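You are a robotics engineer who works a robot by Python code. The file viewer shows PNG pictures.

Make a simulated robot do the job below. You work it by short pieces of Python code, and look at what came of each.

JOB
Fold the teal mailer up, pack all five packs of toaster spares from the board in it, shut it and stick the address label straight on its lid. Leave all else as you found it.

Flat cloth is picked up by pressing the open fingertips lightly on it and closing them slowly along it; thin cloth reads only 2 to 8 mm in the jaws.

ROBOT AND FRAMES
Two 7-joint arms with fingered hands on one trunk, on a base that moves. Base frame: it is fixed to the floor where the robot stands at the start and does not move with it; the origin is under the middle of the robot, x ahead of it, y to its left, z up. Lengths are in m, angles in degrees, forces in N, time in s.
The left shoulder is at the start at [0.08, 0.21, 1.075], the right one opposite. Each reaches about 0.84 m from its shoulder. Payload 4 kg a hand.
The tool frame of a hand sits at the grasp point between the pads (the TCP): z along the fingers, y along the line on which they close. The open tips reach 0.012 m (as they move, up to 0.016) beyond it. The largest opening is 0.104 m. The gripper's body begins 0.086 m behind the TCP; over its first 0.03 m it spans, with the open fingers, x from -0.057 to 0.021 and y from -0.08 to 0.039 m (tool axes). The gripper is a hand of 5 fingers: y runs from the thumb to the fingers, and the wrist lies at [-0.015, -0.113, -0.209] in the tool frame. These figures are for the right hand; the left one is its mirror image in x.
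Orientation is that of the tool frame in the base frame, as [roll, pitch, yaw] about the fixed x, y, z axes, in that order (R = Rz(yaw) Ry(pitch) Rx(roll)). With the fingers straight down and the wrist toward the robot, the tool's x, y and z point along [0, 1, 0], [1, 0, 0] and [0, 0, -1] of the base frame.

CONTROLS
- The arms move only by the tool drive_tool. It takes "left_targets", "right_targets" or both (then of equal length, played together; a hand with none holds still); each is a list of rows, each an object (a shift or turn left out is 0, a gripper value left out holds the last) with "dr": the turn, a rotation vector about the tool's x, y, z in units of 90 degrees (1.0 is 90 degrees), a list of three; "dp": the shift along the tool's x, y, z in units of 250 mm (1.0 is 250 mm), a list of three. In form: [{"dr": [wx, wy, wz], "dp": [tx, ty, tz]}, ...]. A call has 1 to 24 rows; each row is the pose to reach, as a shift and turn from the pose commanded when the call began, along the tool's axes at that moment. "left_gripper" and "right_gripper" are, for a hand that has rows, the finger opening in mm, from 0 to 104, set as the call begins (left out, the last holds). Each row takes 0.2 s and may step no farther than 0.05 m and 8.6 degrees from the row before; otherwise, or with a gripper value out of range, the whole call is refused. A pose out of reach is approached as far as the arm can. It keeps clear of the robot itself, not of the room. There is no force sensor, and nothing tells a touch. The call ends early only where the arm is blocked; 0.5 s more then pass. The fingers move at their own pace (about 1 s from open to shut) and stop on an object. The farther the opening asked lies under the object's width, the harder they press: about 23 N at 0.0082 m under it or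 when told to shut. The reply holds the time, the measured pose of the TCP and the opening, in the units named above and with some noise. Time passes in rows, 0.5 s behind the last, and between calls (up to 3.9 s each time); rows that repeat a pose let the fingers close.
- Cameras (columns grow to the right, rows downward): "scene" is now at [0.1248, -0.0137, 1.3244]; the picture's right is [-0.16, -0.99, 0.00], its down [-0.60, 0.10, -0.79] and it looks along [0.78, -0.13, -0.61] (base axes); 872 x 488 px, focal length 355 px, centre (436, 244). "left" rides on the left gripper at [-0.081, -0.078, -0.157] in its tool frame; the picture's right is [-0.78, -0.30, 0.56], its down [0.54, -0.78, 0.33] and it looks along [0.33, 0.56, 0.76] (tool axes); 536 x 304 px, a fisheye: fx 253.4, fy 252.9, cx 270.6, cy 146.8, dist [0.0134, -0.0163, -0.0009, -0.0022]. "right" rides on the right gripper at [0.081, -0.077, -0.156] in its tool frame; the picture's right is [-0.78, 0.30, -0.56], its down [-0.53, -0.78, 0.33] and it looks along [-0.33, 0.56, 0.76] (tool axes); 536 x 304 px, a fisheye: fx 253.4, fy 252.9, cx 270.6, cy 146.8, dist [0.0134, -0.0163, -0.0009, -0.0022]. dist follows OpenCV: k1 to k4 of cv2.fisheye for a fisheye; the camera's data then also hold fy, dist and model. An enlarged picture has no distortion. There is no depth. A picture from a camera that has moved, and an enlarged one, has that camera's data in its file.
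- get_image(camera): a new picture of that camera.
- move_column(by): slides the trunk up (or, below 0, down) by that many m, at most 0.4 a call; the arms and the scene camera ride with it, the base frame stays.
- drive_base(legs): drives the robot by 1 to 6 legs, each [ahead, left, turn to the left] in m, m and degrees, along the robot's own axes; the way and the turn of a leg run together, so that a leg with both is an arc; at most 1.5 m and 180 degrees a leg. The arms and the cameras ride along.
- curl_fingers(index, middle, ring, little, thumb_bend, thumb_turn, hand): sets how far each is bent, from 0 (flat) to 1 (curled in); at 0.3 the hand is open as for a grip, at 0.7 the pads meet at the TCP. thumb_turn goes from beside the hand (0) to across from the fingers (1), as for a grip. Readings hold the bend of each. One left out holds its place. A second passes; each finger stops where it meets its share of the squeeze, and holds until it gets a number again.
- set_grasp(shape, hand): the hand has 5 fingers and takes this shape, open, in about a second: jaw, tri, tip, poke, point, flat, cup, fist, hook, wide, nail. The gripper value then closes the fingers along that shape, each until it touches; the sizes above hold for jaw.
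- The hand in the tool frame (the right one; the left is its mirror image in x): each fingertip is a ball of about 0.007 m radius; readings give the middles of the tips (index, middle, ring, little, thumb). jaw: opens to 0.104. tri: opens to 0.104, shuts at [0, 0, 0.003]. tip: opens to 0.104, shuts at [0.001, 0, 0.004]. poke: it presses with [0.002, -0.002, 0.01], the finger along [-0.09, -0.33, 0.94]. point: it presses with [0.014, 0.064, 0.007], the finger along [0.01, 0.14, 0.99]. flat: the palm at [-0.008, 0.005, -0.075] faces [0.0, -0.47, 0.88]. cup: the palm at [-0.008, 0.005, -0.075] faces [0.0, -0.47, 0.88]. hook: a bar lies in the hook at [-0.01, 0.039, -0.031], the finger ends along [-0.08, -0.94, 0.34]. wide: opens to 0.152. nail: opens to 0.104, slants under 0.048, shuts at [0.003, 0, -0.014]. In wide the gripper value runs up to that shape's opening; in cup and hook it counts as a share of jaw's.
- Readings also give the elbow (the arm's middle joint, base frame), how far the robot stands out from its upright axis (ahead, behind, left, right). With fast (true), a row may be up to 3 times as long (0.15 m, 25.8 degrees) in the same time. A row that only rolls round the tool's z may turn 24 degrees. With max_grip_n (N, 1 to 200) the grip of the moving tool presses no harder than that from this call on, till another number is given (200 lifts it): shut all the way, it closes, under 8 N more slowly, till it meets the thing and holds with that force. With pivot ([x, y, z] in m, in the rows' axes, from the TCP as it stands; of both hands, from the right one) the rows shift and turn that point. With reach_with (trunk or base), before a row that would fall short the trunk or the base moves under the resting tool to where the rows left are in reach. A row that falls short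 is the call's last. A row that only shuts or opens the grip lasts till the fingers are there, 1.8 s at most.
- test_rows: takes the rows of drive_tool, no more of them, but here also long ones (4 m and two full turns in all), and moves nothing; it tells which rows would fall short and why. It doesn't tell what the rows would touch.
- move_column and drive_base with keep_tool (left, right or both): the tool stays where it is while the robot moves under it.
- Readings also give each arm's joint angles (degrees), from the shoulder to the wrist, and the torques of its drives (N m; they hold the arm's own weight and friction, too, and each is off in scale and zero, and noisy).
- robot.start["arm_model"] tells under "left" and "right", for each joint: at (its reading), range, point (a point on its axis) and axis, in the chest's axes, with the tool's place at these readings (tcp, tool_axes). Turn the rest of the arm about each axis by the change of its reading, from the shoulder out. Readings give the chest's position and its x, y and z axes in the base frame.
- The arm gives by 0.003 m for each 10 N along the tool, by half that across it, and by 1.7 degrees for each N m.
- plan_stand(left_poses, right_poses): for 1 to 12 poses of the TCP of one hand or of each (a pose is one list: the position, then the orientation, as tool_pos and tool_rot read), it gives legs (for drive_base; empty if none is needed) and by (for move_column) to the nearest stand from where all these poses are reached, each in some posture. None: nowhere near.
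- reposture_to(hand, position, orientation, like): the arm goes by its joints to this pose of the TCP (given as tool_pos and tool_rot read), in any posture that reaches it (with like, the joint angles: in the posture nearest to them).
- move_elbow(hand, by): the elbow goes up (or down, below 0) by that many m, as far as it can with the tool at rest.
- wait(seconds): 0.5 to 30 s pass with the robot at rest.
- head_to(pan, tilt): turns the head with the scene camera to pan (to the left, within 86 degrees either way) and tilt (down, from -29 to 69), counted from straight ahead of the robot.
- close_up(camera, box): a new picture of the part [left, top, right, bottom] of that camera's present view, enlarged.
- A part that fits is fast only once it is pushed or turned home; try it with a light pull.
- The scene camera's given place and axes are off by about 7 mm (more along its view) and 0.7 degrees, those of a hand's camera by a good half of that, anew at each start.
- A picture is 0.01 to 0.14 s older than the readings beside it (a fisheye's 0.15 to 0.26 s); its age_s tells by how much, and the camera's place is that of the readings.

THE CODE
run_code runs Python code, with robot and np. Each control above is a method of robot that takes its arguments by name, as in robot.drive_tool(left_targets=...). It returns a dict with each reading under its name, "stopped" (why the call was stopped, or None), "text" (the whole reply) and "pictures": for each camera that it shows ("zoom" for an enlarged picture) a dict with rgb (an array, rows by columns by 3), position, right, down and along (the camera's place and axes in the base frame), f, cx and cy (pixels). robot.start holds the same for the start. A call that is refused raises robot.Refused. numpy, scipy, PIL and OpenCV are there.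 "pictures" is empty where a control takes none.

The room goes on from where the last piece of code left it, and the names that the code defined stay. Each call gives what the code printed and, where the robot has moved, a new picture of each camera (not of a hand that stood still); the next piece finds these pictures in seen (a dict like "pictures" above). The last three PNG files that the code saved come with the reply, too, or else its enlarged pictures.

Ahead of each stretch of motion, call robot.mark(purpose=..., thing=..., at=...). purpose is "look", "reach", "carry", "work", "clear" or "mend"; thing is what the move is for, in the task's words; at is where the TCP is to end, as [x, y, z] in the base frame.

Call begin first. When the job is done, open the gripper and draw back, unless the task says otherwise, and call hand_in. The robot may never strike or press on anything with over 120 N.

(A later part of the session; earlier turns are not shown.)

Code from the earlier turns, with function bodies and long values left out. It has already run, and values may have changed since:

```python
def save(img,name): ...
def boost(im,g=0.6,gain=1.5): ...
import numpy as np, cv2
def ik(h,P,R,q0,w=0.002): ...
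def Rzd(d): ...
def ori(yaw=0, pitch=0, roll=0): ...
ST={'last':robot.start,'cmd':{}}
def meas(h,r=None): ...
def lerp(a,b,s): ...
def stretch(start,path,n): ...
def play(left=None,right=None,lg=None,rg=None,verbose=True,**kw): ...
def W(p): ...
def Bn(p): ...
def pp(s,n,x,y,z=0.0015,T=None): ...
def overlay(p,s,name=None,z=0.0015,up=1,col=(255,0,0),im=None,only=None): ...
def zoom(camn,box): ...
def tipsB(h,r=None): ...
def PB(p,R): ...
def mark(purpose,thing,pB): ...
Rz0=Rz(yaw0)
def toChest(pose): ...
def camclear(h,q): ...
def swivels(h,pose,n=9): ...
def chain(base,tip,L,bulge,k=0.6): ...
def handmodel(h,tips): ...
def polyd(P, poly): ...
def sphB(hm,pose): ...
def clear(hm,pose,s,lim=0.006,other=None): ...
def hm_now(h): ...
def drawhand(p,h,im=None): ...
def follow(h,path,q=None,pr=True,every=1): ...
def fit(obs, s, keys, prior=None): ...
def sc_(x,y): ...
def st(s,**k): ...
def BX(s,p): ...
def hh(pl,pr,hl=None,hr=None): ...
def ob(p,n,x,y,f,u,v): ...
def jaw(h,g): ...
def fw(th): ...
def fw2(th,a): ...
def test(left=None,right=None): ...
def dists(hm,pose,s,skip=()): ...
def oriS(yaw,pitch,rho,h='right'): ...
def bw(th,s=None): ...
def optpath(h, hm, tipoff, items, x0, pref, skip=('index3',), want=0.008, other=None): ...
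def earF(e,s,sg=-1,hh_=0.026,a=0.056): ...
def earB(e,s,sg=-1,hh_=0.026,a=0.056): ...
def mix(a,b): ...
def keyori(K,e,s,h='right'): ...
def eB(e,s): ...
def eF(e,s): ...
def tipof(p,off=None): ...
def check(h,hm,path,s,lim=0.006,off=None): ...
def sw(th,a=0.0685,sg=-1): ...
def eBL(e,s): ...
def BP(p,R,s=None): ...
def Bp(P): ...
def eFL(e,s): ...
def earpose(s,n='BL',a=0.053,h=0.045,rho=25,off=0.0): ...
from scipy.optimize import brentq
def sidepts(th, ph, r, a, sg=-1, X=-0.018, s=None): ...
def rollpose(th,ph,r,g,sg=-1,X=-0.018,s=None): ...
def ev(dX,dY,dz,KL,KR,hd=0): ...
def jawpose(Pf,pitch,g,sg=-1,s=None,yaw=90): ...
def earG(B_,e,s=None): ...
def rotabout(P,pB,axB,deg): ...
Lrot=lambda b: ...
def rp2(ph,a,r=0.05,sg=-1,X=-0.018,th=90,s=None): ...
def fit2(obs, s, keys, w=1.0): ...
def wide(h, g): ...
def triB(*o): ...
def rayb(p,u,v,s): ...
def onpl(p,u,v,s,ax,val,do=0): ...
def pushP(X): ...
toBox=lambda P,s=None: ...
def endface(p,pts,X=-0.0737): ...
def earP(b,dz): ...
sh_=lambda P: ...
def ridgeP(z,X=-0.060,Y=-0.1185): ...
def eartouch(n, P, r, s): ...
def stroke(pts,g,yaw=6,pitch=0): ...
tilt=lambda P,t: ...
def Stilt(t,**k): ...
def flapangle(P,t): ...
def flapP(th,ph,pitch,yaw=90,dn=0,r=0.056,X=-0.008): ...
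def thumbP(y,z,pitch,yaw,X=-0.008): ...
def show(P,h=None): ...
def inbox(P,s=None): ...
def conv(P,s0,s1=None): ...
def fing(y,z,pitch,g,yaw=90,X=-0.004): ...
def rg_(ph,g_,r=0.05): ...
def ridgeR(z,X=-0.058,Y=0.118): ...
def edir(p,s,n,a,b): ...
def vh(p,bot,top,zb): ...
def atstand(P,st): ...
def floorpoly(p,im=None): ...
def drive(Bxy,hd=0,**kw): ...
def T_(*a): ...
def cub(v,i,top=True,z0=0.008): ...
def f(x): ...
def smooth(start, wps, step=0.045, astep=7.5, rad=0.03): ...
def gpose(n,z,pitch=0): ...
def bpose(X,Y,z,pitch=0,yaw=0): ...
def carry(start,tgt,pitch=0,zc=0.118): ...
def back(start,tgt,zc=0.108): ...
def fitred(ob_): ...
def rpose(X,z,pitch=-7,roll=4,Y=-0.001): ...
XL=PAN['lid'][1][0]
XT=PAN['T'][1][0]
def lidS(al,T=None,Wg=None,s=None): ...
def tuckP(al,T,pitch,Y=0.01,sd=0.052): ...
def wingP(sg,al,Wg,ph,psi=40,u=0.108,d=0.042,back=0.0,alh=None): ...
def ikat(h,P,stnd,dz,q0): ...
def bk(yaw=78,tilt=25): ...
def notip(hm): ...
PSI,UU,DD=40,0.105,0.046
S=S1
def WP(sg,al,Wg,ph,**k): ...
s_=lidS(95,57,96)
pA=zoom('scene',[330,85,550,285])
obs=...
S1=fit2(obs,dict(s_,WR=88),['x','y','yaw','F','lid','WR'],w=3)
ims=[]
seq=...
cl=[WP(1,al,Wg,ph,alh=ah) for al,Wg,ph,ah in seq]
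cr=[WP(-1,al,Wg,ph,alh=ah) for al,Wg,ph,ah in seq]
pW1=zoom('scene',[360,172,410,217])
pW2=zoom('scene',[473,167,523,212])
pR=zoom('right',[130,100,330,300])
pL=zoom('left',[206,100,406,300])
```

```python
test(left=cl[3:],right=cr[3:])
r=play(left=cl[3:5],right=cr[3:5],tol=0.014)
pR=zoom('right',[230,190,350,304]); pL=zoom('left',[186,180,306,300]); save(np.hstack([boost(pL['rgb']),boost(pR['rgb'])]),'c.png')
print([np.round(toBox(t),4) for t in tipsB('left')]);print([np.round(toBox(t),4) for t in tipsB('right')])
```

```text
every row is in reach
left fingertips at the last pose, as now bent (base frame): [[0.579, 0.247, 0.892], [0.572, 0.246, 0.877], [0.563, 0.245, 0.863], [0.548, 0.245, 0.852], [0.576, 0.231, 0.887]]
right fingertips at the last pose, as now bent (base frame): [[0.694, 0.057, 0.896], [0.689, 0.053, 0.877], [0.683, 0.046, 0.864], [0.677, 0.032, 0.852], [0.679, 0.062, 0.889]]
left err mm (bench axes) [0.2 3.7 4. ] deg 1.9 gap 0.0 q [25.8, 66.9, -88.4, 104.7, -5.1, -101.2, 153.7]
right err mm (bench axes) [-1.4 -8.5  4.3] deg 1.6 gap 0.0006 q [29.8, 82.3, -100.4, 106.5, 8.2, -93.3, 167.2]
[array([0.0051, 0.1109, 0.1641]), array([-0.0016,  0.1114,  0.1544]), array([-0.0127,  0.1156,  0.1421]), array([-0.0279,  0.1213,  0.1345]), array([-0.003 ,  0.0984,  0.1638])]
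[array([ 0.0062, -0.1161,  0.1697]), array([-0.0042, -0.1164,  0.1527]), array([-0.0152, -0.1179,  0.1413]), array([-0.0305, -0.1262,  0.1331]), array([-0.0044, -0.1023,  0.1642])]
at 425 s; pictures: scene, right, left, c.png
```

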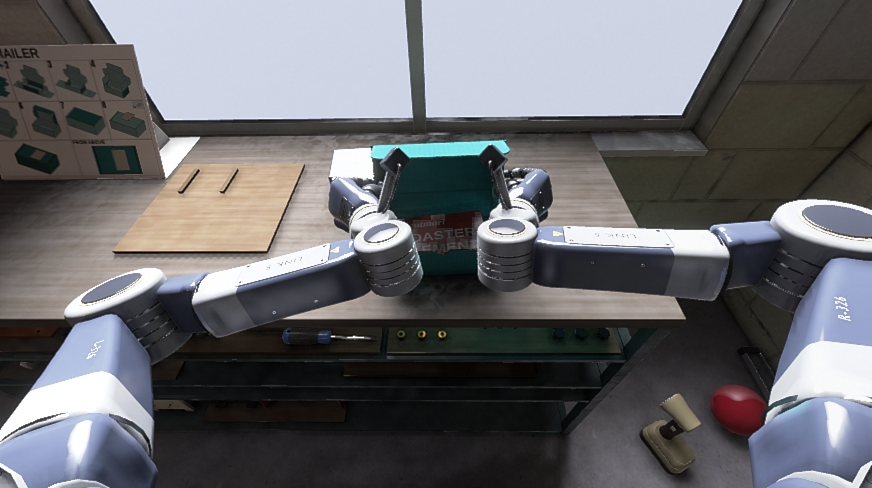

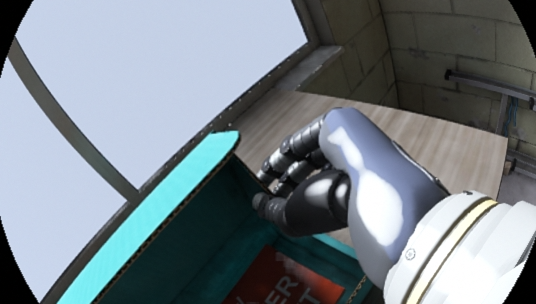

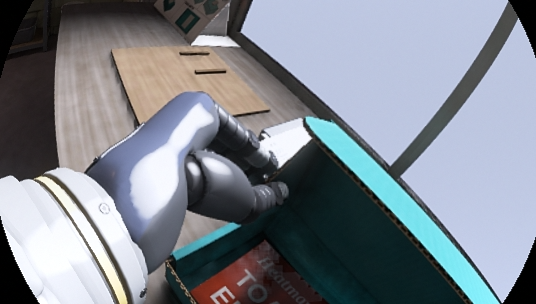

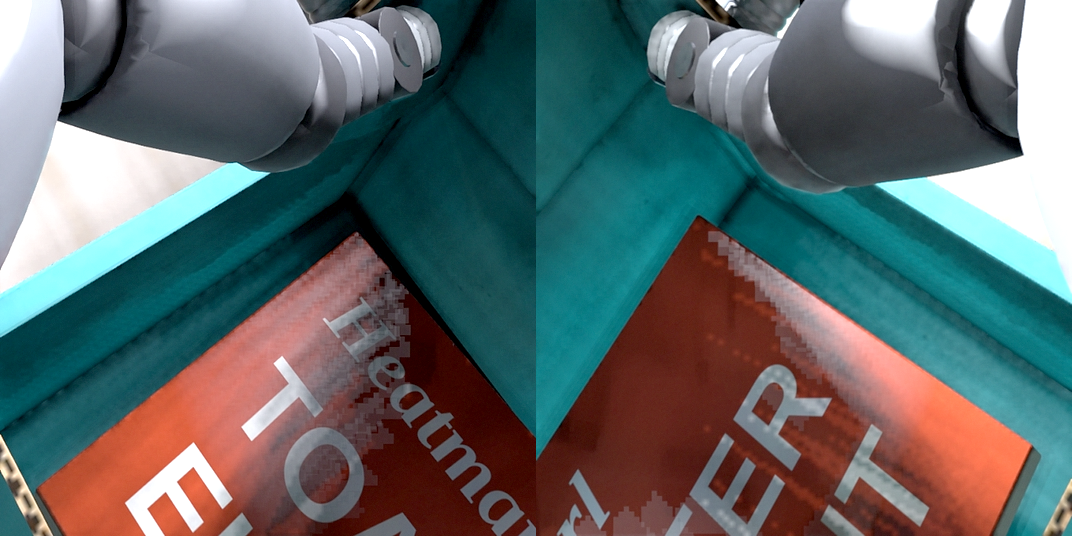

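```python
r=play(left=cl[5:6],right=cr[5:6],tol=0.016)
eL=(Rz0.T@(meas('left')[0]-ST['cmd']['left'][0]))[2]; eR=(Rz0.T@(meas('right')[0]-ST['cmd']['right'][0]))[2]
if max(eL,eR)<0.0075:
    r=play(left=cl[6:],right=cr[6:],tol=0.016)
pR=zoom('right',[230,170,380,304]); pL=zoom('left',[156,160,306,300]); save(np.hstack([boost(pL['rgb']),boost(pR['rgb'])]),'c.png')
print([np.round(toBox(t),4) for t in tipsB('left')]);print([np.round(toBox(t),4) for t in tipsB('right')])
pA=zoom('scene',[330,140,560,285]); save(cv2.convertScaleAbs(pA['rgb'],alpha=1.5),'a.png')
```

```text
left err mm (bench axes) [1.8 5.4 1.7] deg 1.6 gap 0.0 q [27.3, 61.7, -91.2, 105.9, -14.2, -100.4, 155.1]
right err mm (bench axes) [-1.3 -6.9  3. ] deg 1.4 gap 0.0006 q [31.1, 76.8, -103.2, 108.1, -2.4, -94.7, 169.2]
left err mm (bench axes) [1.2 4.2 2.9] deg 1.3 gap 0.0 q [33.5, 51.7, -99.0, 105.7, -33.6, -93.8, 158.5]
right err mm (bench axes) [-2.1 -5.6  2.7] deg 1.4 gap 0.0001 q [35.3, 66.3, -109.8, 107.3, -23.0, -92.7, 172.0]
[array([-0.0154,  0.1146,  0.1333]), array([-0.0192,  0.1166,  0.1215]), array([-0.0281,  0.1207,  0.1073]), array([-0.041 ,  0.1272,  0.0967]), array([-0.024 ,  0.1023,  0.1285])]
[array([-0.0189, -0.1174,  0.1373]), array([-0.0239, -0.1177,  0.1193]), array([-0.032 , -0.1197,  0.1058]), array([-0.0448, -0.1287,  0.0945]), array([-0.0269, -0.1036,  0.1279])]
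at 426 s; pictures: scene, right, left, c.png, a.png
```

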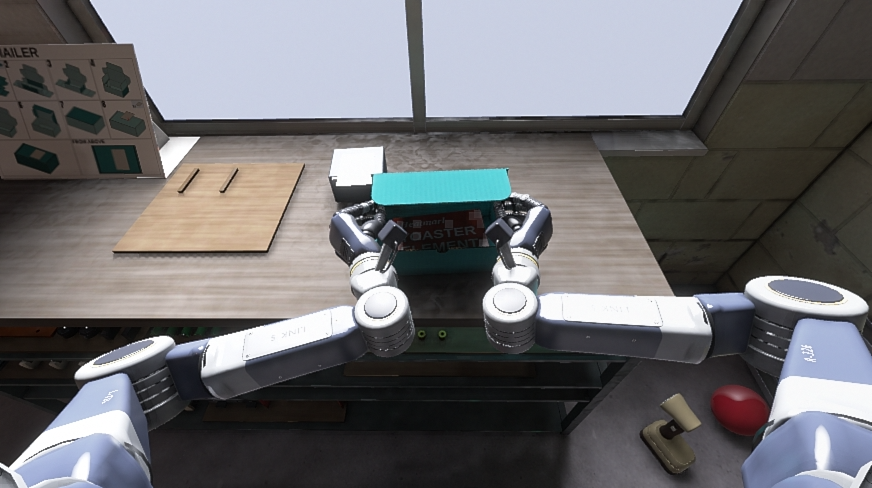

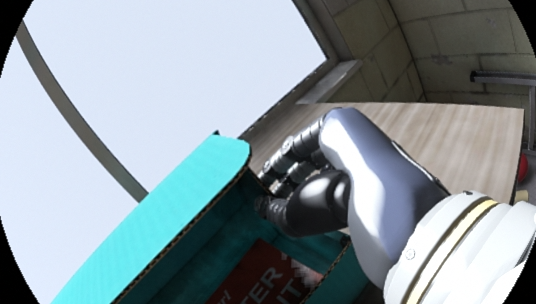

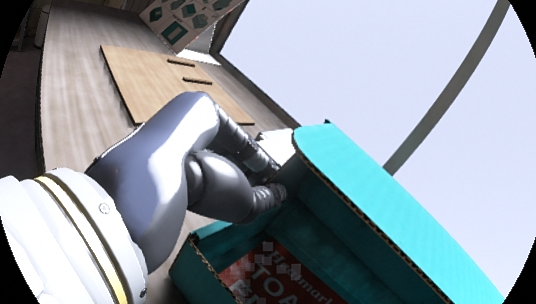

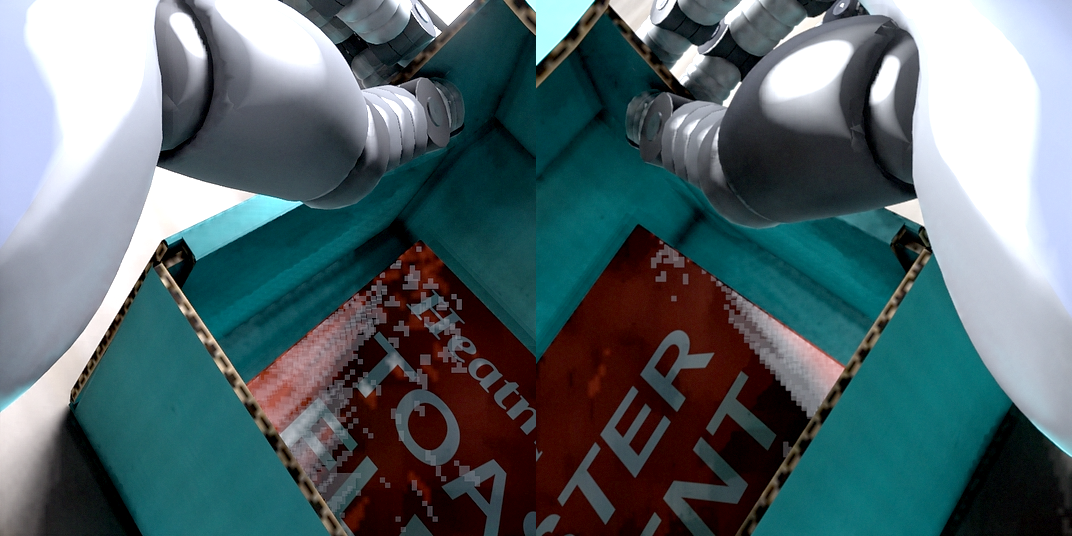

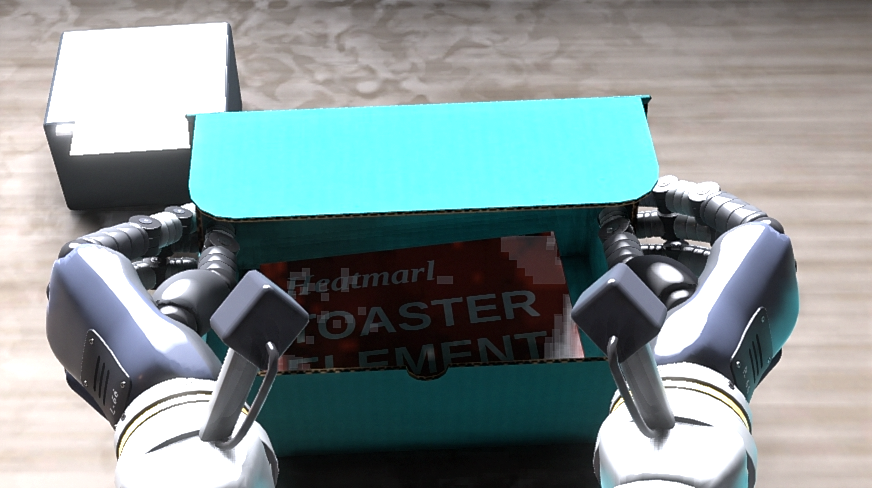

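```python
S0c=dict(S); S=dict(S,x=0.0322,y=0.162,yaw=2.7); sC=lidS(50,57,90)
qR=np.array(ST['last']['right_joint angles'],float)
def bkP(R,g,P=(0.090,-0.097,0.052)):
    off=np.array([0.006,0.007+0.052*g/104,0.004]); return PB(*BP(np.array(P)-R@off,R))
def zr(yaw,tilt,roll=0):
    R=bk(yaw,tilt); return R@Rzd(roll)
for yaw,tilt,roll,g in [(78,25,0,104),(65,35,0,80),(60,45,0,70),(55,55,0,70),(60,45,15,70),(60,45,-15,70),(50,40,0,60),(70,50,0,80)]:
    P=bkP(zr(yaw,tilt,roll),g); q,e,a=ik('right',*toChest(P),np.array([45,60,-85,85,10,-40,110.]),w=0.0005)
    print(yaw,tilt,roll,g,np.round(q),f'e{e*1000:.0f}',np.round(inbox(P)[0],3),clear(jaw('right',g),P,sC,0.01))
```

```text
78 25 0 104 [ 51.  56. -87.  76.  98. -20.  29.] e0 [ 0.031 -0.091  0.048] FR:thumb1:-8 B:index2:-6 BR:index2:-6 lid:index2:9 WR:thumb1:9 R:thumb1:-14 R1:thumb1:-14 R2:thumb2:-10 bench:little3:10
65 35 0 80 [ 46.  54. -83.  85.  33. -32.  90.] e0 [ 0.045 -0.083  0.049] B:ring3:-7 BR:ring3:-6 lid:index2:6 WR:thumb1:-12 T:camera:4 R:ring3:-5 R1:thumb1:1 R2:thumb1:1
60 45 0 70 [ 39.  59. -82.  85.  27. -47.  98.] e0 [ 0.05  -0.082  0.051] B:ring3:-7 BR:ring3:-9 lid:index2:3 WR:thumb1:-18 T:bracket:4 R:ring3:-6 R1:index1:1 R2:ring3:-2
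55 55 0 70 [ 31.  62. -78.  84.  25. -63. 100.] e0 [ 0.051 -0.079  0.052] B:middle3:-7 BR:ring3:-7 lid:palm:-3 WR:flange:-21 T:flange:-20 R:ring3:-8 R1:index2:2 R2:ring3:-3
60 45 15 70 [ 32.  60. -75.  83.  30. -61. 108.] e0 [ 0.054 -0.075  0.058] B:middle3:-9 BR:ring3:-8 lid:index2:4 WR:thumb1:-19 T:flange:-11 R:ring3:-7 R1:index1:1 R2:ring3:-8
60 45 -15 70 [ 45.  57. -85.  84.  27. -33.  83.] e0 [ 0.049 -0.09   0.043] FR:thumb1:4 B:index2:-6 BR:index2:-5 lid:index2:1 WR:thumb1:-12 T:camera:-13 R:thumb1:-2 R1:thumb1:-6 R2:thumb1:-6
50 40 0 60 [ 35.  50. -75.  86.   9. -52. 109.] e0 [ 0.057 -0.079  0.05 ] FR:palm:9 B:middle3:-6 BR:ring3:-7 lid:index2:5 WR:thumb1:-19 T:bracket:-4 R:ring3:-8 R1:index1:-0 R2:ring3:-5
70 50 0 80 [ 41.  65. -84.  83.  43. -44.  81.] e0 [ 0.043 -0.088  0.051] B:ring3:-5 BR:ring3:-5 lid:index2:1 WR:thumb1:-16 R:ring3:-5 R1:index1:4 R2:ring3:3
at 426 s; pictures: none, as the robot has not moved
```

```python
def bkP(R,g,P=(0.0895,-0.106,0.058)):
    off=np.array([0.006,0.007+0.052*g/104,0.004]); return PB(*BP(np.array(P)-R@off,R))
for yaw,tilt,roll,g in [(105,25,0,104),(105,35,0,104),(110,30,0,104),(100,30,-10,104),(105,30,10,104),(100,35,10,104),(100,20,0,104),(110,20,0,104),(95,35,15,104)]:
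    P=bkP(zr(yaw,tilt,roll),g); q,e,a=ik('right',*toChest(P),np.array([50,60,-70,60,90,-40,30.]),w=0.0005)
    print(yaw,tilt,roll,g,np.round(q),f'e{e*1000:.0f}',np.round(inbox(P)[0],3),clear(jaw('right',g),P,sC,0.006))
```

```text
105 25 0 104 [ 33.  59. -56.  39. 116. -67. -14.] e0 [ 0.034 -0.127  0.054] B:index3:-0 BR:index3:3
105 35 0 104 [ 36.  62. -65.  47. 113. -62.  -9.] e0 [ 0.034 -0.128  0.055] B:index3:-0 BR:index3:3
110 30 0 104 [ 30.  65. -61.  33. 121. -71. -19.] e0 [ 0.036 -0.132  0.055] B:index3:-0 BR:index3:4
100 30 -10 104 [ 36.  57. -59.  44. 119. -62. -23.] e0 [ 0.035 -0.127  0.046] B:index3:-0 BR:index3:2
105 30 10 104 [ 36.  61. -62.  50. 107. -63.   6.] e0 [ 0.033 -0.123  0.064] FR:thumb3:1 B:index3:-0 BR:middle3:1 R:thumb3:-2 R1:thumb3:2 R2:thumb3:5
100 35 10 104 [ 41.  62. -68.  60. 100. -55.  16.] e0 [ 0.031 -0.117  0.064] FR:thumb3:-10 B:middle3:-1 BR:middle3:0 R:thumb3:-9 R1:thumb3:-7 R2:thumb3:-6
100 20 0 104 [ 36.  54. -55.  45. 116. -63. -10.] e0 [ 0.032 -0.122  0.054] FR:thumb3:0 B:index3:-0 BR:index3:2 R:thumb3:-3 R2:thumb3:4
110 20 0 104 [ 25.  63. -52.  21. 122. -78. -22.] e0 [ 0.036 -0.132  0.054] B:index3:-0 BR:index3:4
95 35 15 104 [ 42.  62. -71.  68.  90. -51.  35.] e0 [ 0.031 -0.109  0.068] B:middle3:-3 BR:middle3:-2 WR:thumb2:-3 R:ring3:-1 R1:thumb3:-1 R2:thumb3:-1
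at 426 s; pictures: none, as the robot has not moved
```

```python
BK=bkP(zr(105,35),104)
cL,cR=ST['cmd']['left'],ST['cmd']['right']
relL,relR=wingP(1,49,91,62,PSI,UU,DD,alh=66),wingP(-1,49,91,62,PSI,UU,DD,alh=66)
print(np.round(inbox(cL)[0],4),np.round(inbox(relL)[0],4),np.round(inbox(cR)[0],4),np.round(inbox(relR)[0],4))
oL=(relL[0]-0.04*relL[1][:,2],relL[1]); oR=(relR[0]-0.04*relR[1][:,2],relR[1])
def bb(p,R): return PB(*BP(np.array(p),R))
pr=smooth(relR,[oR,bb((-0.06,-0.20,0.135),zr(52,28)),bb((0.035,-0.19,0.09),zr(95,35)),bkP(zr(105,35),104,(0.099,-0.108,0.06))],step=0.04,rad=0.02)
GT=50
def thumbT(al,T,sd,Y=-0.082): return pp(lidS(al,T),'T',XT+sd,Y,-0.0092)
def pushP(al,T,sd=0.048,dp=0,g=GT,Y=-0.082,pitch=None,lift=0):
    s=lidS(al,T); Pt=thumbT(al,T,sd,Y); D=0.015+g/1000
    if pitch is None:
        u=brentq(lambda u:np.linalg.norm(pp(s,'lid',XL+u,Y,-0.009)-Pt)-D,0.0,0.148); d=Rzd(-S['yaw'])@(pp(s,'lid',XL+u,Y,-0.009)-Pt); pitch=np.degrees(np.arctan2(d[2],d[0]))+dp
    R=Rzd(S['yaw'])@ori(0,pitch); return PB(Pt+[0,0,lift]-R@np.array([0,-(0.008+g/2000),0.003]),R)
TP0=pushP(53,57,pitch=8,lift=0.025)
Rm=lambda t: lerp((np.zeros(3),inbox(oL)[1]),(np.zeros(3),inbox(TP0)[1]),t)[1]
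pl=smooth(relL,[oL,bb((-0.085,0.175,0.165),Rm(0.15)),bb((-0.075,0.15,0.255),Rm(0.45)),TP0],step=0.04,rad=0.025)
print(len(pl),len(pr))
check('left',jaw('left',26),pl[:5],sC,0.006,off=False); check('left',jaw('left',50),pl[4:],sC,0.01,off=False)
check('right',jaw('right',26),pr[:4],sC,0.006,off=False); check('right',jaw('right',104),pr[4:],sC,0.006,off=False)
follow('left',pl,every=3); follow('right',pr,every=3); test(left=[relL]+pl,right=[relR]+pr)
```

```text
[-0.0247  0.1089  0.1286] [-0.0242  0.1122  0.1301] [-0.0237 -0.1026  0.1286] [-0.0242 -0.1122  0.1301]
14 14
left 0 [-0.017  0.28   0.137] WL:thumb3:3
right 0 [-0.006  0.04   0.137] WR:thumb3:3
0 [ 42.  39. -95. 112. -40. -84. 145.] e0 cam0.116 elbow [-0.36  0.51  0.08]
3 [ 55.  35. -81. 131. -17. -80. 101.] e0 cam0.116 elbow [-0.41  0.52  0.06]
6 [ 38.  71. -63. 124.  22. -97.  94.] e0 cam0.116 elbow [-0.28  0.56  0.21]
9 [ 21.  98. -77. 101.  46. -90.  95.] e0 cam0.116 elbow [-0.22  0.5   0.35]
12 [ -1. 100. -79.  73.  53. -90.  74.] e0 cam0.116 elbow [-0.19  0.39  0.36]
13 [ -4. 100. -79.  70.  53. -90.  71.] e0 cam0.116 elbow [-0.19  0.37  0.36]
0 [  46.   54. -104.  114.  -30.  -84.  156.] e0 cam0.116 elbow [-0.32 -0.24  0.14]
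3 [ 78.  49. -95. 120.   6. -47. 117.] e0 cam0.116 elbow [-0.45 -0.28  0.11]
6 [  72.   83. -105.  101.   56.  -11.   96.] e0 cam0.116 elbow [-0.4  -0.34  0.28]
9 [  51.   97. -125.   71.   19.   30.  142.] e0 cam0.116 elbow [-0.3  -0.29  0.36]
12 [  36.   85. -118.   46.    0.   50.  149.] e0 cam0.116 elbow [-0.24 -0.24  0.29]
13 [  34.   84. -117.   44.   -2.   51.  149.] e0 cam0.116 elbow [-0.24 -0.23  0.29]
every row is in reach
left fingertips at the last pose, as now bent (base frame): [[0.683, 0.079, 0.991], [0.674, 0.089, 0.992], [0.663, 0.101, 0.996], [0.653, 0.113, 1.007], [0.668, 0.074, 0.991]]
right fingertips at the last pose, as now bent (base frame): [[0.757, 0.08, 0.82], [0.761, 0.069, 0.805], [0.767, 0.058, 0.796], [0.781, 0.046, 0.789], [0.748, 0.064, 0.815]]
at 426 s; pictures: scene
```

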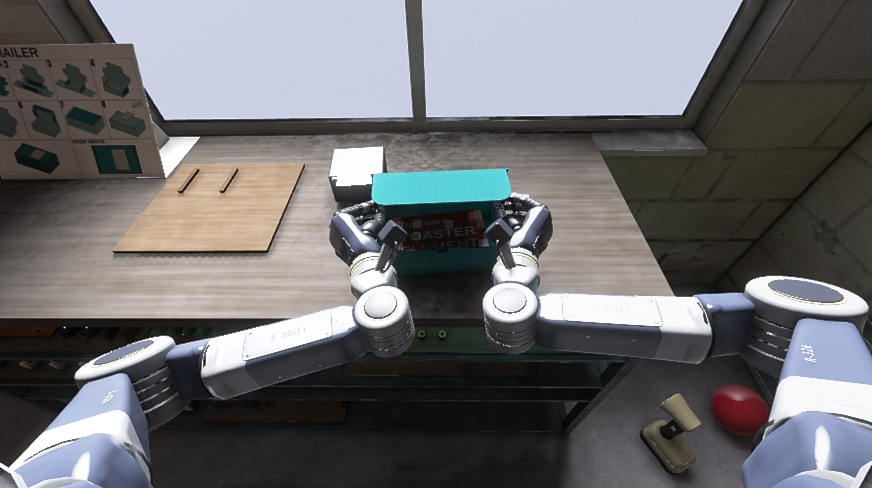

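```python
mark('clear','wings of the lid',Bn(oL[0]))
r=play(left=[relL]*3+pl[:3],right=[relR]*3+pr[:3],lg=34,rg=34,max_grip_n=200,tol=0.012)
pA=zoom('scene',[330,140,560,285]); save(cv2.convertScaleAbs(pA['rgb'],alpha=1.5),'a.png')
pR=zoom('right',[110,100,330,304]); pL=zoom('left',[206,100,426,304]); save(np.hstack([boost(pL['rgb']),boost(pR['rgb'])]),'c.png')
```

```text
left err mm (bench axes) [-0.1  1.2 -1.2] deg 0.9 gap 0.0332 q [56.1, 58.2, -103.3, 128.6, -20.5, -87.5, 138.6]
right err mm (bench axes) [-1.3 -0.8 -1.1] deg 0.5 gap 0.0342 q [66.8, 66.9, -108.4, 121.9, -14.0, -60.4, 154.8]
at 428 s; pictures: scene, right, left, a.png, c.png
```

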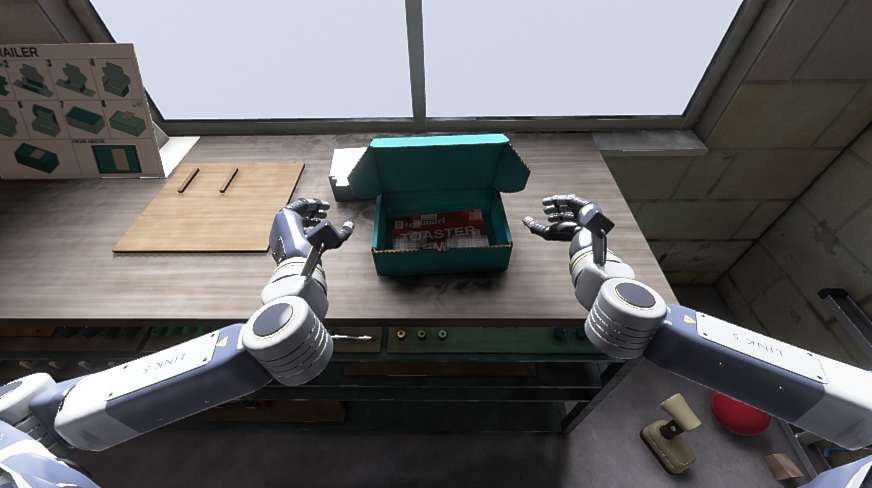

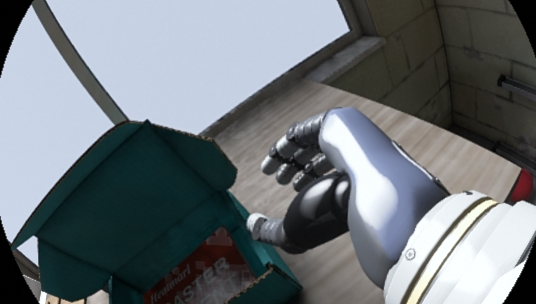

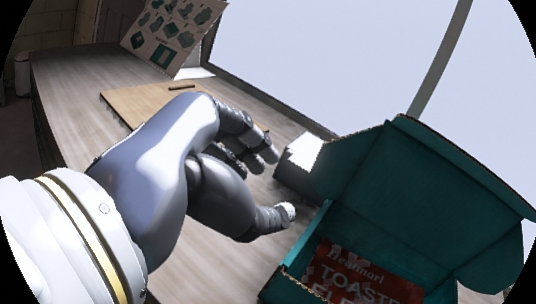

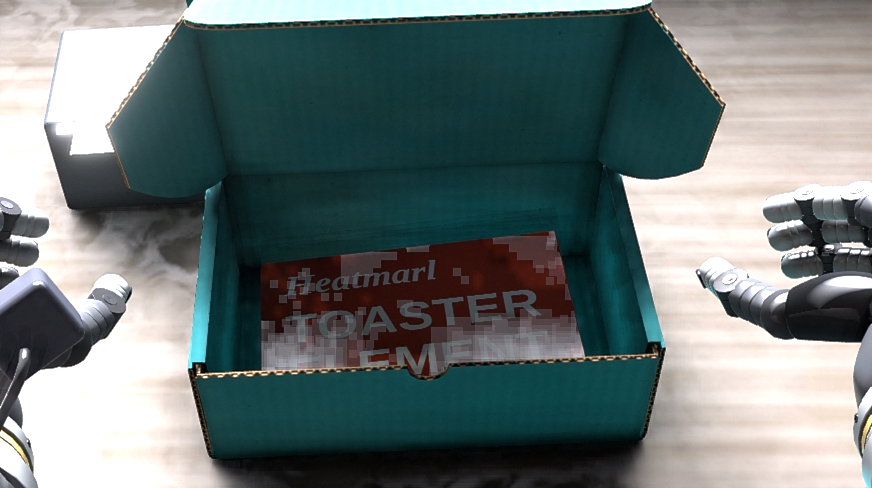

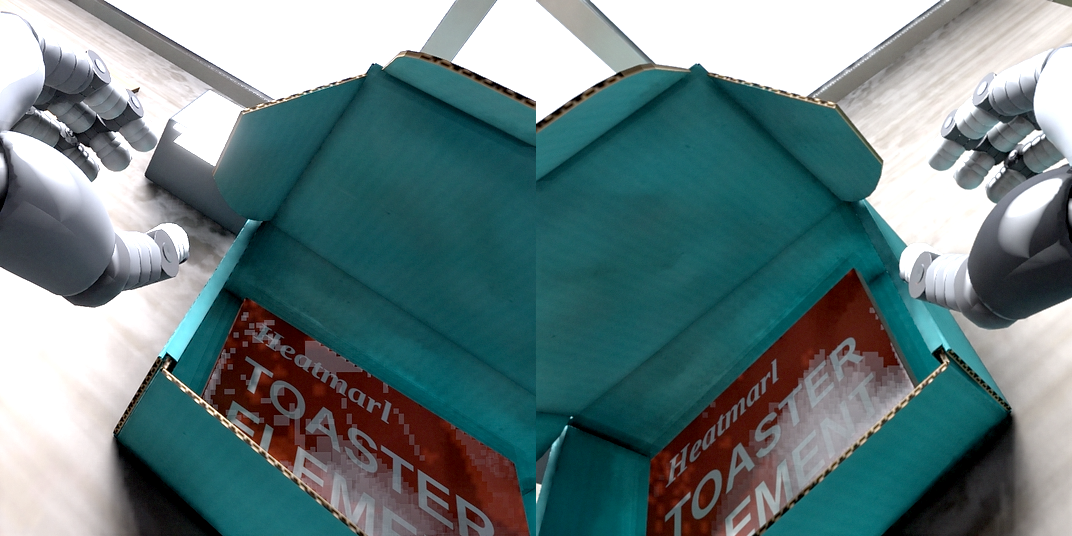

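```python
obs=[ob(pA,'R',-0.0785,-0.204,-1,666,346),ob(pA,'R',-0.0785,-0.1245,-1,646,437),ob(pA,'F',-0.1555,-0.1215,0,657,354),
ob(pA,'L',-0.0785,0.204,-1,188,371),ob(pA,'L',-0.0785,0.1245,-1,209,456),ob(pA,'F',-0.1555,0.1215,0,197,376),ob(pA,'L',0.0785,0.204,-1,205,190),
ob(pA,'WL',0.277,0.183,0,109,128),ob(pA,'WL',0.222,0.183,0,128,188),ob(pA,'WR',0.277,-0.183,0,723,104),ob(pA,'WR',0.222,-0.183,0,704,166),ob(pA,'T',0.381,0.09,0,222,27),ob(pA,'T',0.381,-0.09,0,624,11),
ob(pL,'lid',0.308,0.113,0,375,65),ob(pL,'WL',0.277,0.183,0,243,111),ob(pL,'WL',0.222,0.183,0,214,173),ob(pL,'L',-0.0785,0.1245,-1,113,432),ob(pL,'L',-0.0785,0.204,-1,159,356),
ob(pR,'lid',0.308,-0.113,0,698-536,65),ob(pR,'WR',0.277,-0.183,0,836-536,104),ob(pR,'WR',0.222,-0.183,0,883-536,162),ob(pR,'R',-0.0785,-0.1245,-1,1012-536,410),ob(pR,'R',-0.0785,-0.204,-1,949-536,349)]
S=fit2(obs,lidS(76,57,48),['x','y','yaw','F','B','lid','WL','WR','T'],w=2); al0=180-S['B']-S['lid']; print(al0)
save(overlay(pA,S,im=cv2.convertScaleAbs(pA['rgb'],alpha=1.5),z=0),'a.png')
```

```text
{'x': 0.0352, 'y': 0.1638, 'yaw': 3.3405, 'F': 89.1796, 'B': 86.8038, 'lid': 18.4723, 'WL': 50.4057, 'WR': 52.0245, 'T': 53.3113} res mm [ 0.2  1.6  0.2  2.1  0.4  0.1  0.3  0.2  0.3  3.4  0.4 -0.1  1.3 -7.6 -1.1 -0.2  0.9  0.7  0.9 -0.5 -1.6  0.1 -0.9  0.1 -2.  -0.1 -2.  -2.3 -1.2  0.  -0.6
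  0.7  2.5  1.8  2.2  0.3 -0.1  0.   0.   0.2 -0.1 -0.6 -0.   0.1 -0.6  0. ] off [ 1.8  0.7 -2.4 -1.7  2.1  0.7]
74.72382045501696
at 428 s; pictures: a.png
```

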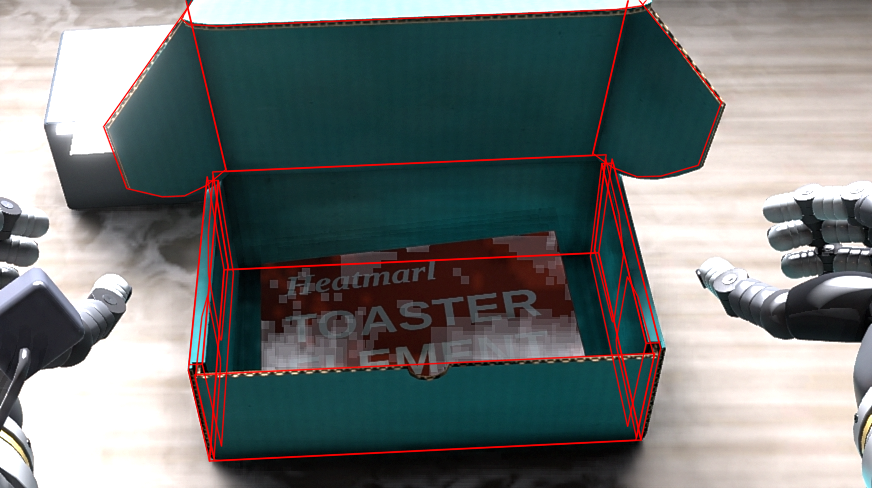

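```python
o2=[o for i,o in enumerate(obs) if i!=6]
Sa=fit2(o2[:6],dict(S,B=86.5),['x','y','yaw','F'],w=8)
S=fit2(o2,Sa,['lid','WL','WR','T'],w=1); al0=180-S['B']-S['lid']; print(al0)
GL,GR=WP(1,al0,S['WL'],48,alh=al0+6),WP(-1,al0,S['WR'],48,alh=al0+6)
pl=smooth(ST['cmd']['left'],[WP(1,al0,S['WL'],45,alh=al0+4,back=0.045),GL],step=0.035,rad=0.02); pr=smooth(ST['cmd']['right'],[WP(-1,al0,S['WR'],45,alh=al0+4,back=0.045),GR],step=0.035,rad=0.02)
check('left',jaw('left',34),pl,S,0.008,off=False); check('right',jaw('right',34),pr,S,0.008,off=False)
seq=[(81,56,52,85),(87,66,56,89),(89,78,60,91),(89,91,64,91),(87,103,66,90),(81,104,66,86.5),(74,104,66,82.5),(67,104,66,78.5),(60,103,66,74.5),(54,99,65,70.5),(48,92,64,67)]
cl=[WP(1,al,Wg,ph,alh=ah) for al,Wg,ph,ah in seq]; cr=[WP(-1,al,Wg,ph,alh=ah) for al,Wg,ph,ah in seq]
test(left=pl+cl,right=stretch(ST['cmd']['right'],pr,len(pl))+cr)
sC=lidS(49,55,90)
for Y in (-0.082,-0.06,-0.04,0.0):
  for T_a,dp in ((55,0),(55,8),(65,0)):
    P=pushP(49,T_a,Y=Y,dp=dp); print(Y,T_a,dp,np.round(inbox(P)[0],3),np.round(inbox(P)[1][:,2],2),clear(jaw('left',GT),P,lidS(49,T_a,90),0.004,other=(jaw('right',2),cr[-1])))
```

```text
{'x': 0.0366, 'y': 0.1623, 'yaw': 3.3547, 'F': 87.4412} res mm [-0.3 -0.2 -0.3  0.3  0.3  0.   0.1 -1.5  0.1  1.5  0.1 -0.1] off [-0. -0.]
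{'lid': 19.1797, 'WL': 50.3536, 'WR': 52.0412, 'T': 53.2711} res mm [ 0.2  0.2  0.1  0.7  0.8  0.5  0.6 -1.1  0.6  2.   0.6  0.4 -0.7 -0.7  1.3 -0.2  0.7 -1.  -1.8 -0.8 -0.6  0.1 -2.  -0.1 -2.4 -2.  -1.5  0.4 -0.8  0.8  2.7
  1.3  2.3 -0.2  0.6  0.6  0.5  0.9  0.  -0.3 -0.5 -0.7 -0.8 -0.6] off [ 0.5  0.4 -4.2 -2.3  1.3  2.2]
74.32033108493069
every row is in reach
left fingertips at the last pose, as now bent (base frame): [[0.576, 0.266, 0.895], [0.57, 0.268, 0.88], [0.561, 0.27, 0.867], [0.544, 0.271, 0.856], [0.58, 0.218, 0.882]]
right fingertips at the last pose, as now bent (base frame): [[0.714, 0.042, 0.897], [0.713, 0.037, 0.881], [0.71, 0.028, 0.868], [0.704, 0.012, 0.858], [0.673, 0.067, 0.883]]
-0.082 55 0 [-0.03  -0.082  0.195] [-0.13  0.   -0.99] lid:middle3:-1 T:thumb3:-0
-0.082 55 8 [-0.031 -0.082  0.199] [ 0.01 -0.   -1.  ] T:thumb3:-0
-0.082 65 0 [-0.031 -0.082  0.19 ] [-0.01 -0.   -1.  ] lid:middle3:-1 T:thumb3:-0
-0.06 55 0 [-0.03  -0.06   0.195] [-0.13 -0.   -0.99] lid:middle3:-1 T:thumb3:-0
-0.06 55 8 [-0.031 -0.06   0.199] [ 0.01 -0.   -1.  ] T:thumb3:-0
-0.06 65 0 [-0.031 -0.06   0.19 ] [-0.01 -0.   -1.  ] lid:middle3:-1 T:thumb3:-0
-0.04 55 0 [-0.03  -0.04   0.195] [-0.13 -0.   -0.99] lid:middle3:-1 T:thumb3:-0
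-0.04 55 8 [-0.031 -0.04   0.199] [ 0.01 -0.   -1.  ] T:thumb3:-0
-0.04 65 0 [-0.031 -0.04   0.19 ] [-0.01 -0.   -1.  ] lid:middle3:-1 T:thumb3:-0
0.0 55 0 [-0.03  -0.     0.195] [-0.13 -0.   -0.99] lid:middle3:-1 T:thumb3:-0
0.0 55 8 [-0.031 -0.     0.199] [ 0.01  0.   -1.  ] T:thumb3:-0
0.0 65 0 [-0.031  0.     0.19 ] [-0.01 -0.   -1.  ] lid:middle3:-1 T:thumb3:-0
at 428 s; pictures: scene
```

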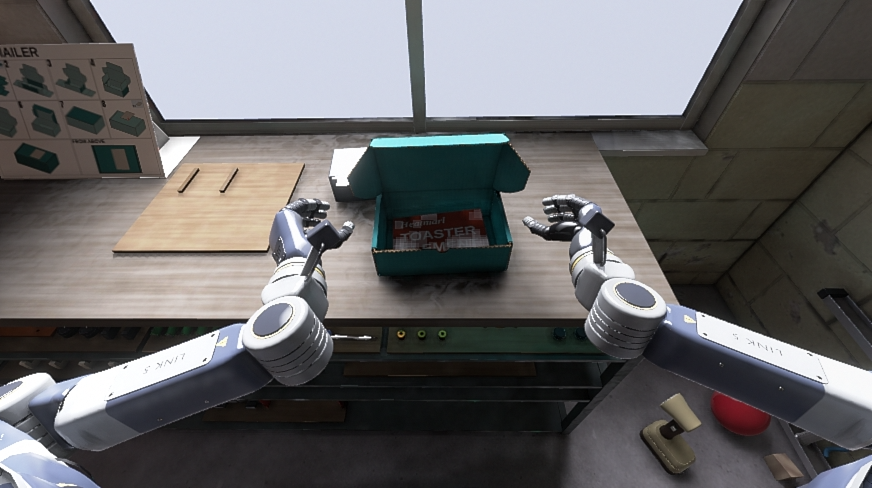

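```python
mark('mend','wings of the lid, which sprang out',Bn(GL[0]))
r=play(left=pl,right=pr,tol=0.008)
pR=zoom('right',[180,120,330,270]); pL=zoom('left',[206,110,356,260]); save(np.hstack([overlay(pL,S,im=boost(pL['rgb']),only=['WL'],z=0),overlay(pR,S,im=boost(pR['rgb']),only=['WR'],z=0)]),'c.png')
```

```text
left err mm (bench axes) [ 0.8  0.9 -1.4] deg 0.5 gap 0.0337 q [45.0, 67.2, -84.1, 108.8, 6.8, -72.7, 132.1]
right err mm (bench axes) [-1.4 -1.   0.1] deg 0.3 gap 0.0342 q [50.1, 80.6, -93.2, 106.7, 14.9, -59.0, 140.7]
at 430 s; pictures: scene, right, left, c.png
```

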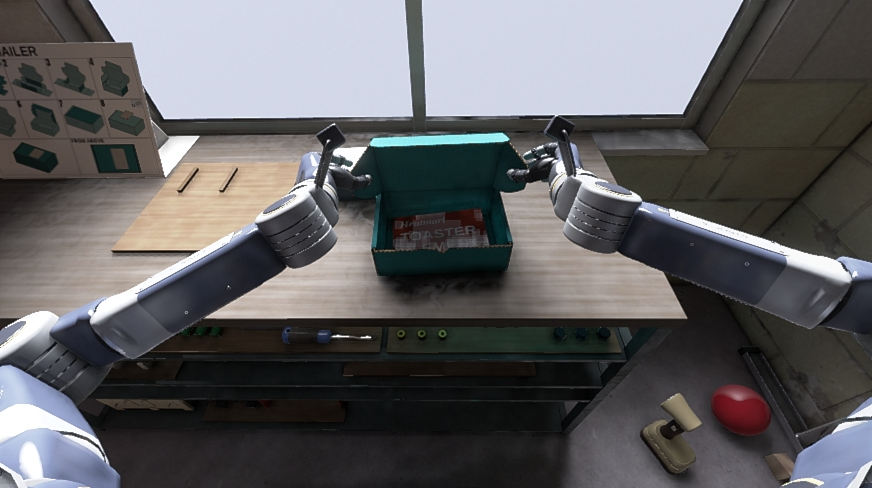

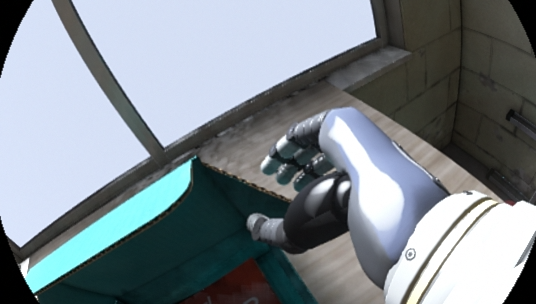

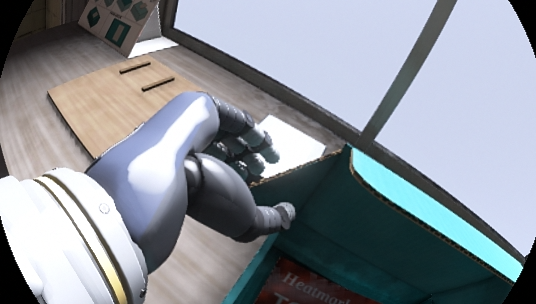

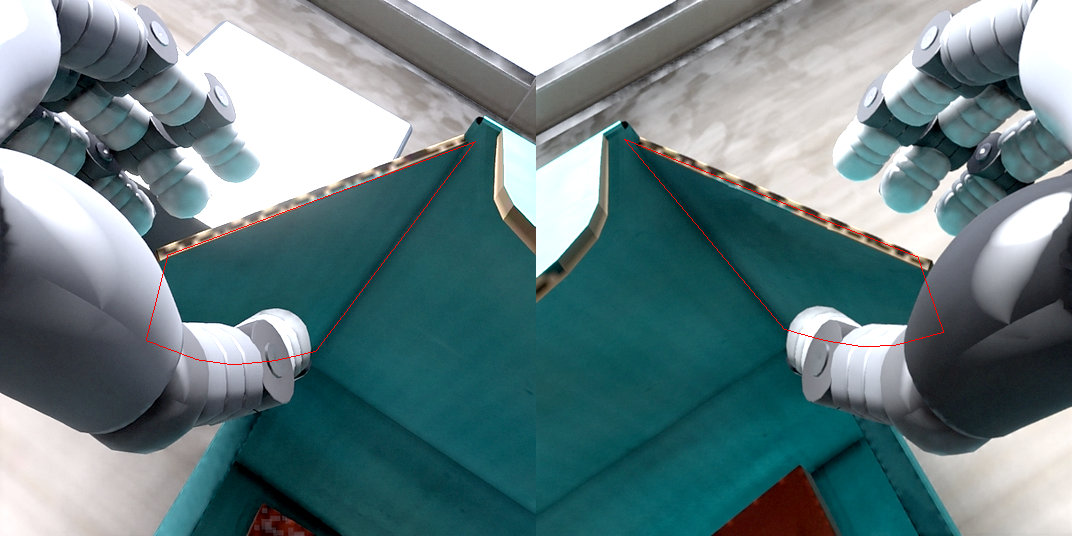

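```python
seq=[(81,56,52,85),(87,66,56,89),(89,78,60,91),(89,91,64,91),(87,103,66,90),(81,104,66,86.5),(74,104,66,82.5),(67,104,66,78.5),(60,103,66,74.5),(54,101,65,70.5),(48,99,64,67)]
cl=[WP(1,al,Wg,ph,alh=ah) for al,Wg,ph,ah in seq]; cr=[WP(-1,al,Wg,ph,alh=ah) for al,Wg,ph,ah in seq]
r=play(left=[GL],right=[GR],lg=0,rg=0,max_grip_n=15,tol=0.008)
mark('work','lid of the mailer, lowered with the wings inside',Bn(cl[-1][0]))
r=play(left=cl[:6],right=cr[:6],tol=0.014)
print([np.round(toBox(t),4) for t in tipsB('left')[[0,1,4]]]);print([np.round(toBox(t),4) for t in tipsB('right')[[0,1,4]]])
pA=zoom('scene',[340,110,550,285]); save(overlay(pA,lidS(81,55,94),im=cv2.convertScaleAbs(pA['rgb'],alpha=1.5),only=['F','T']),'a.png')
```

```text
left err mm (bench axes) [ 0.7  0.5 -0.5] deg 0.7 gap 0.0 q [44.9, 67.3, -84.1, 108.7, 6.8, -72.7, 132.0]
right err mm (bench axes) [-0.7 -0.4  0.4] deg 0.4 gap 0.0 q [50.0, 80.6, -93.2, 106.7, 14.8, -59.0, 140.7]
left err mm (bench axes) [3.3 6.8 1.5] deg 2.1 gap 0.0 q [21.7, 72.5, -78.4, 97.1, 9.5, -101.7, 144.8]
right err mm (bench axes) [ 0.2 -8.4  0.7] deg 1.5 gap 0.0 q [28.9, 85.3, -90.4, 99.6, 22.7, -90.1, 153.8]
[array([0.0313, 0.1123, 0.1819]), array([0.0213, 0.1129, 0.1679]), array([0.0229, 0.1004, 0.1805])]
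[array([ 0.0286, -0.1168,  0.1823]), array([ 0.0184, -0.1169,  0.1688]), array([ 0.0205, -0.1029,  0.1801])]
at 433 s; pictures: scene, right, left, a.png
```

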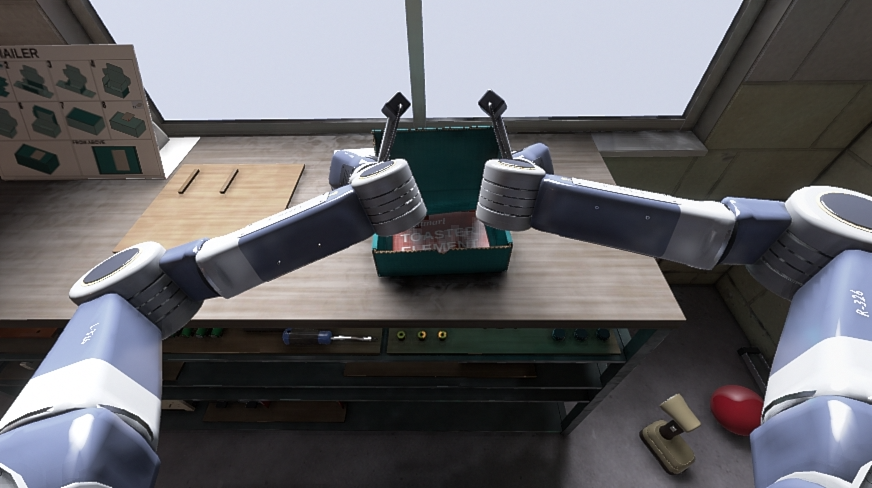

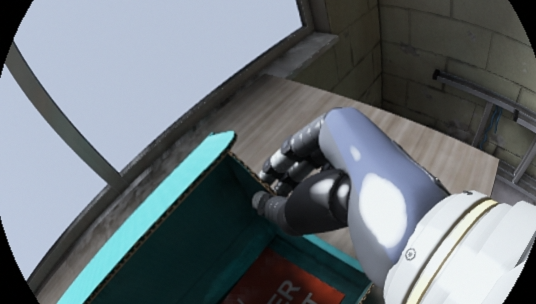

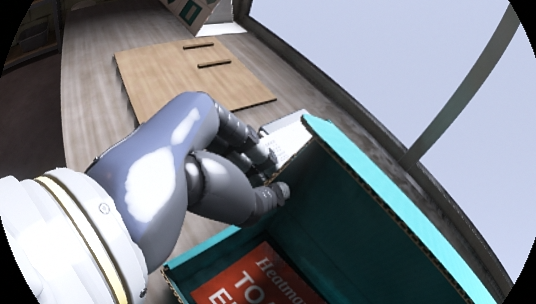

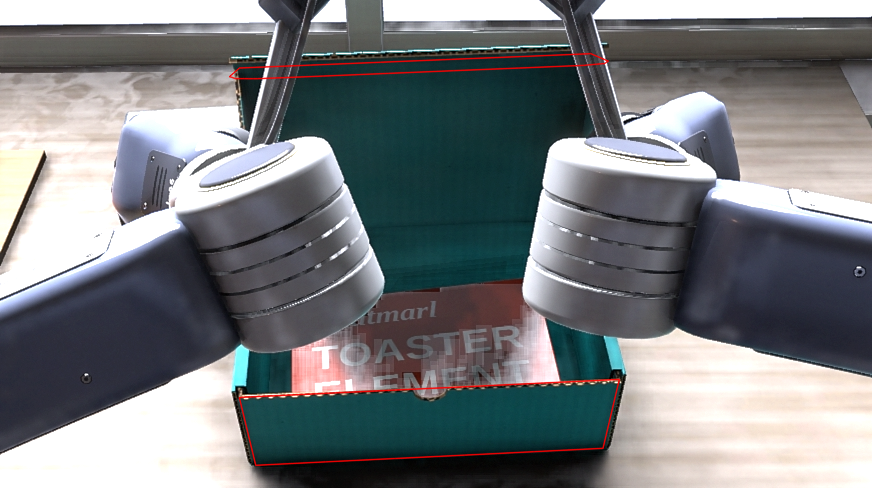

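```python
r=play(left=cl[6:],right=cr[6:],tol=0.014)
relL,relR=WP(1,47.5,90,62,alh=67),WP(-1,47.5,90,66,alh=67)
oL=(relL[0]-0.04*relL[1][:,2]-0.004*relL[1][:,1],relL[1])
TP0=pushP(50,54,pitch=0,lift=0.022,Y=-0.075)
Rm=lambda t: lerp((np.zeros(3),inbox(oL)[1]),(np.zeros(3),inbox(TP0)[1]),t)[1]
pl=smooth(relL,[oL,bb((-0.085,0.175,0.165),Rm(0.12)),bb((-0.06,0.15,0.255),Rm(0.5)),bb((-0.035,-0.02,0.245),Rm(0.93)),TP0],step=0.04,rad=0.025)
sC=lidS(49,54,90)
r=play(left=[relL],right=[relR],tol=0.012)
check('left',jaw('left',34),pl[:5],sC,0.006,off=False); check('left',jaw('left',50),pl[4:],sC,0.01,off=False); follow('left',pl,every=3); test(left=pl)
mark('clear','left wing of the lid',Bn(oL[0]))
r=play(left=[relL]*2+pl[:3],lg=34,max_grip_n=200,tol=0.012)
pA=zoom('scene',[330,140,560,285]); save(cv2.convertScaleAbs(pA['rgb'],alpha=1.5),'a.png')
pL=zoom('left',[236,100,456,304]); save(boost(pL['rgb']),'c.png')
```

```text
left err mm (bench axes) [-0.3  6.1  2.7] deg 1.6 gap 0.0 q [32.0, 51.6, -96.0, 105.6, -30.6, -94.5, 155.7]
right err mm (bench axes) [-1.1 -5.3  3.6] deg 1.6 gap 0.0 q [38.6, 59.1, -102.5, 107.6, -24.7, -87.6, 161.8]
left err mm (bench axes) [0.5 4.  1.8] deg 1.4 gap 0.0 q [35.5, 50.1, -96.8, 106.9, -32.0, -90.5, 153.8]
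right err mm (bench axes) [-1.9 -1.7  2. ] deg 0.6 gap 0.0 q [39.1, 56.8, -101.0, 107.6, -25.9, -87.5, 160.4]
0 [ 41.  38. -93. 112. -40. -85. 143.] e0 cam0.116 elbow [-0.36  0.51  0.08]
3 [ 53.  33. -79. 130. -18. -80. 102.] e0 cam0.116 elbow [-0.41  0.51  0.06]
6 [ 43.  66. -62. 123.  21. -94.  94.] e0 cam0.116 elbow [-0.3   0.57  0.18]
9 [ 33.  95. -71. 106.  50. -88.  94.] e0 cam0.116 elbow [-0.25  0.55  0.33]
12 [ 11. 102. -76.  81.  60. -91.  76.] e0 cam0.116 elbow [-0.2   0.45  0.37]
15 [ -4. 101. -80.  63.  60. -90.  67.] e0 cam0.116 elbow [-0.19  0.37  0.36]
every row is in reach
left fingertips at the last pose, as now bent (base frame): [[0.68, 0.08, 0.978], [0.667, 0.094, 0.978], [0.656, 0.105, 0.984], [0.65, 0.119, 0.995], [0.664, 0.076, 0.979]]
left err mm (bench axes) [0.6 2.3 1.2] deg 0.7 gap 0.0338 q [55.3, 53.6, -99.9, 127.8, -21.3, -87.7, 135.9]
at 438 s; pictures: scene, right, left, a.png, c.png
```

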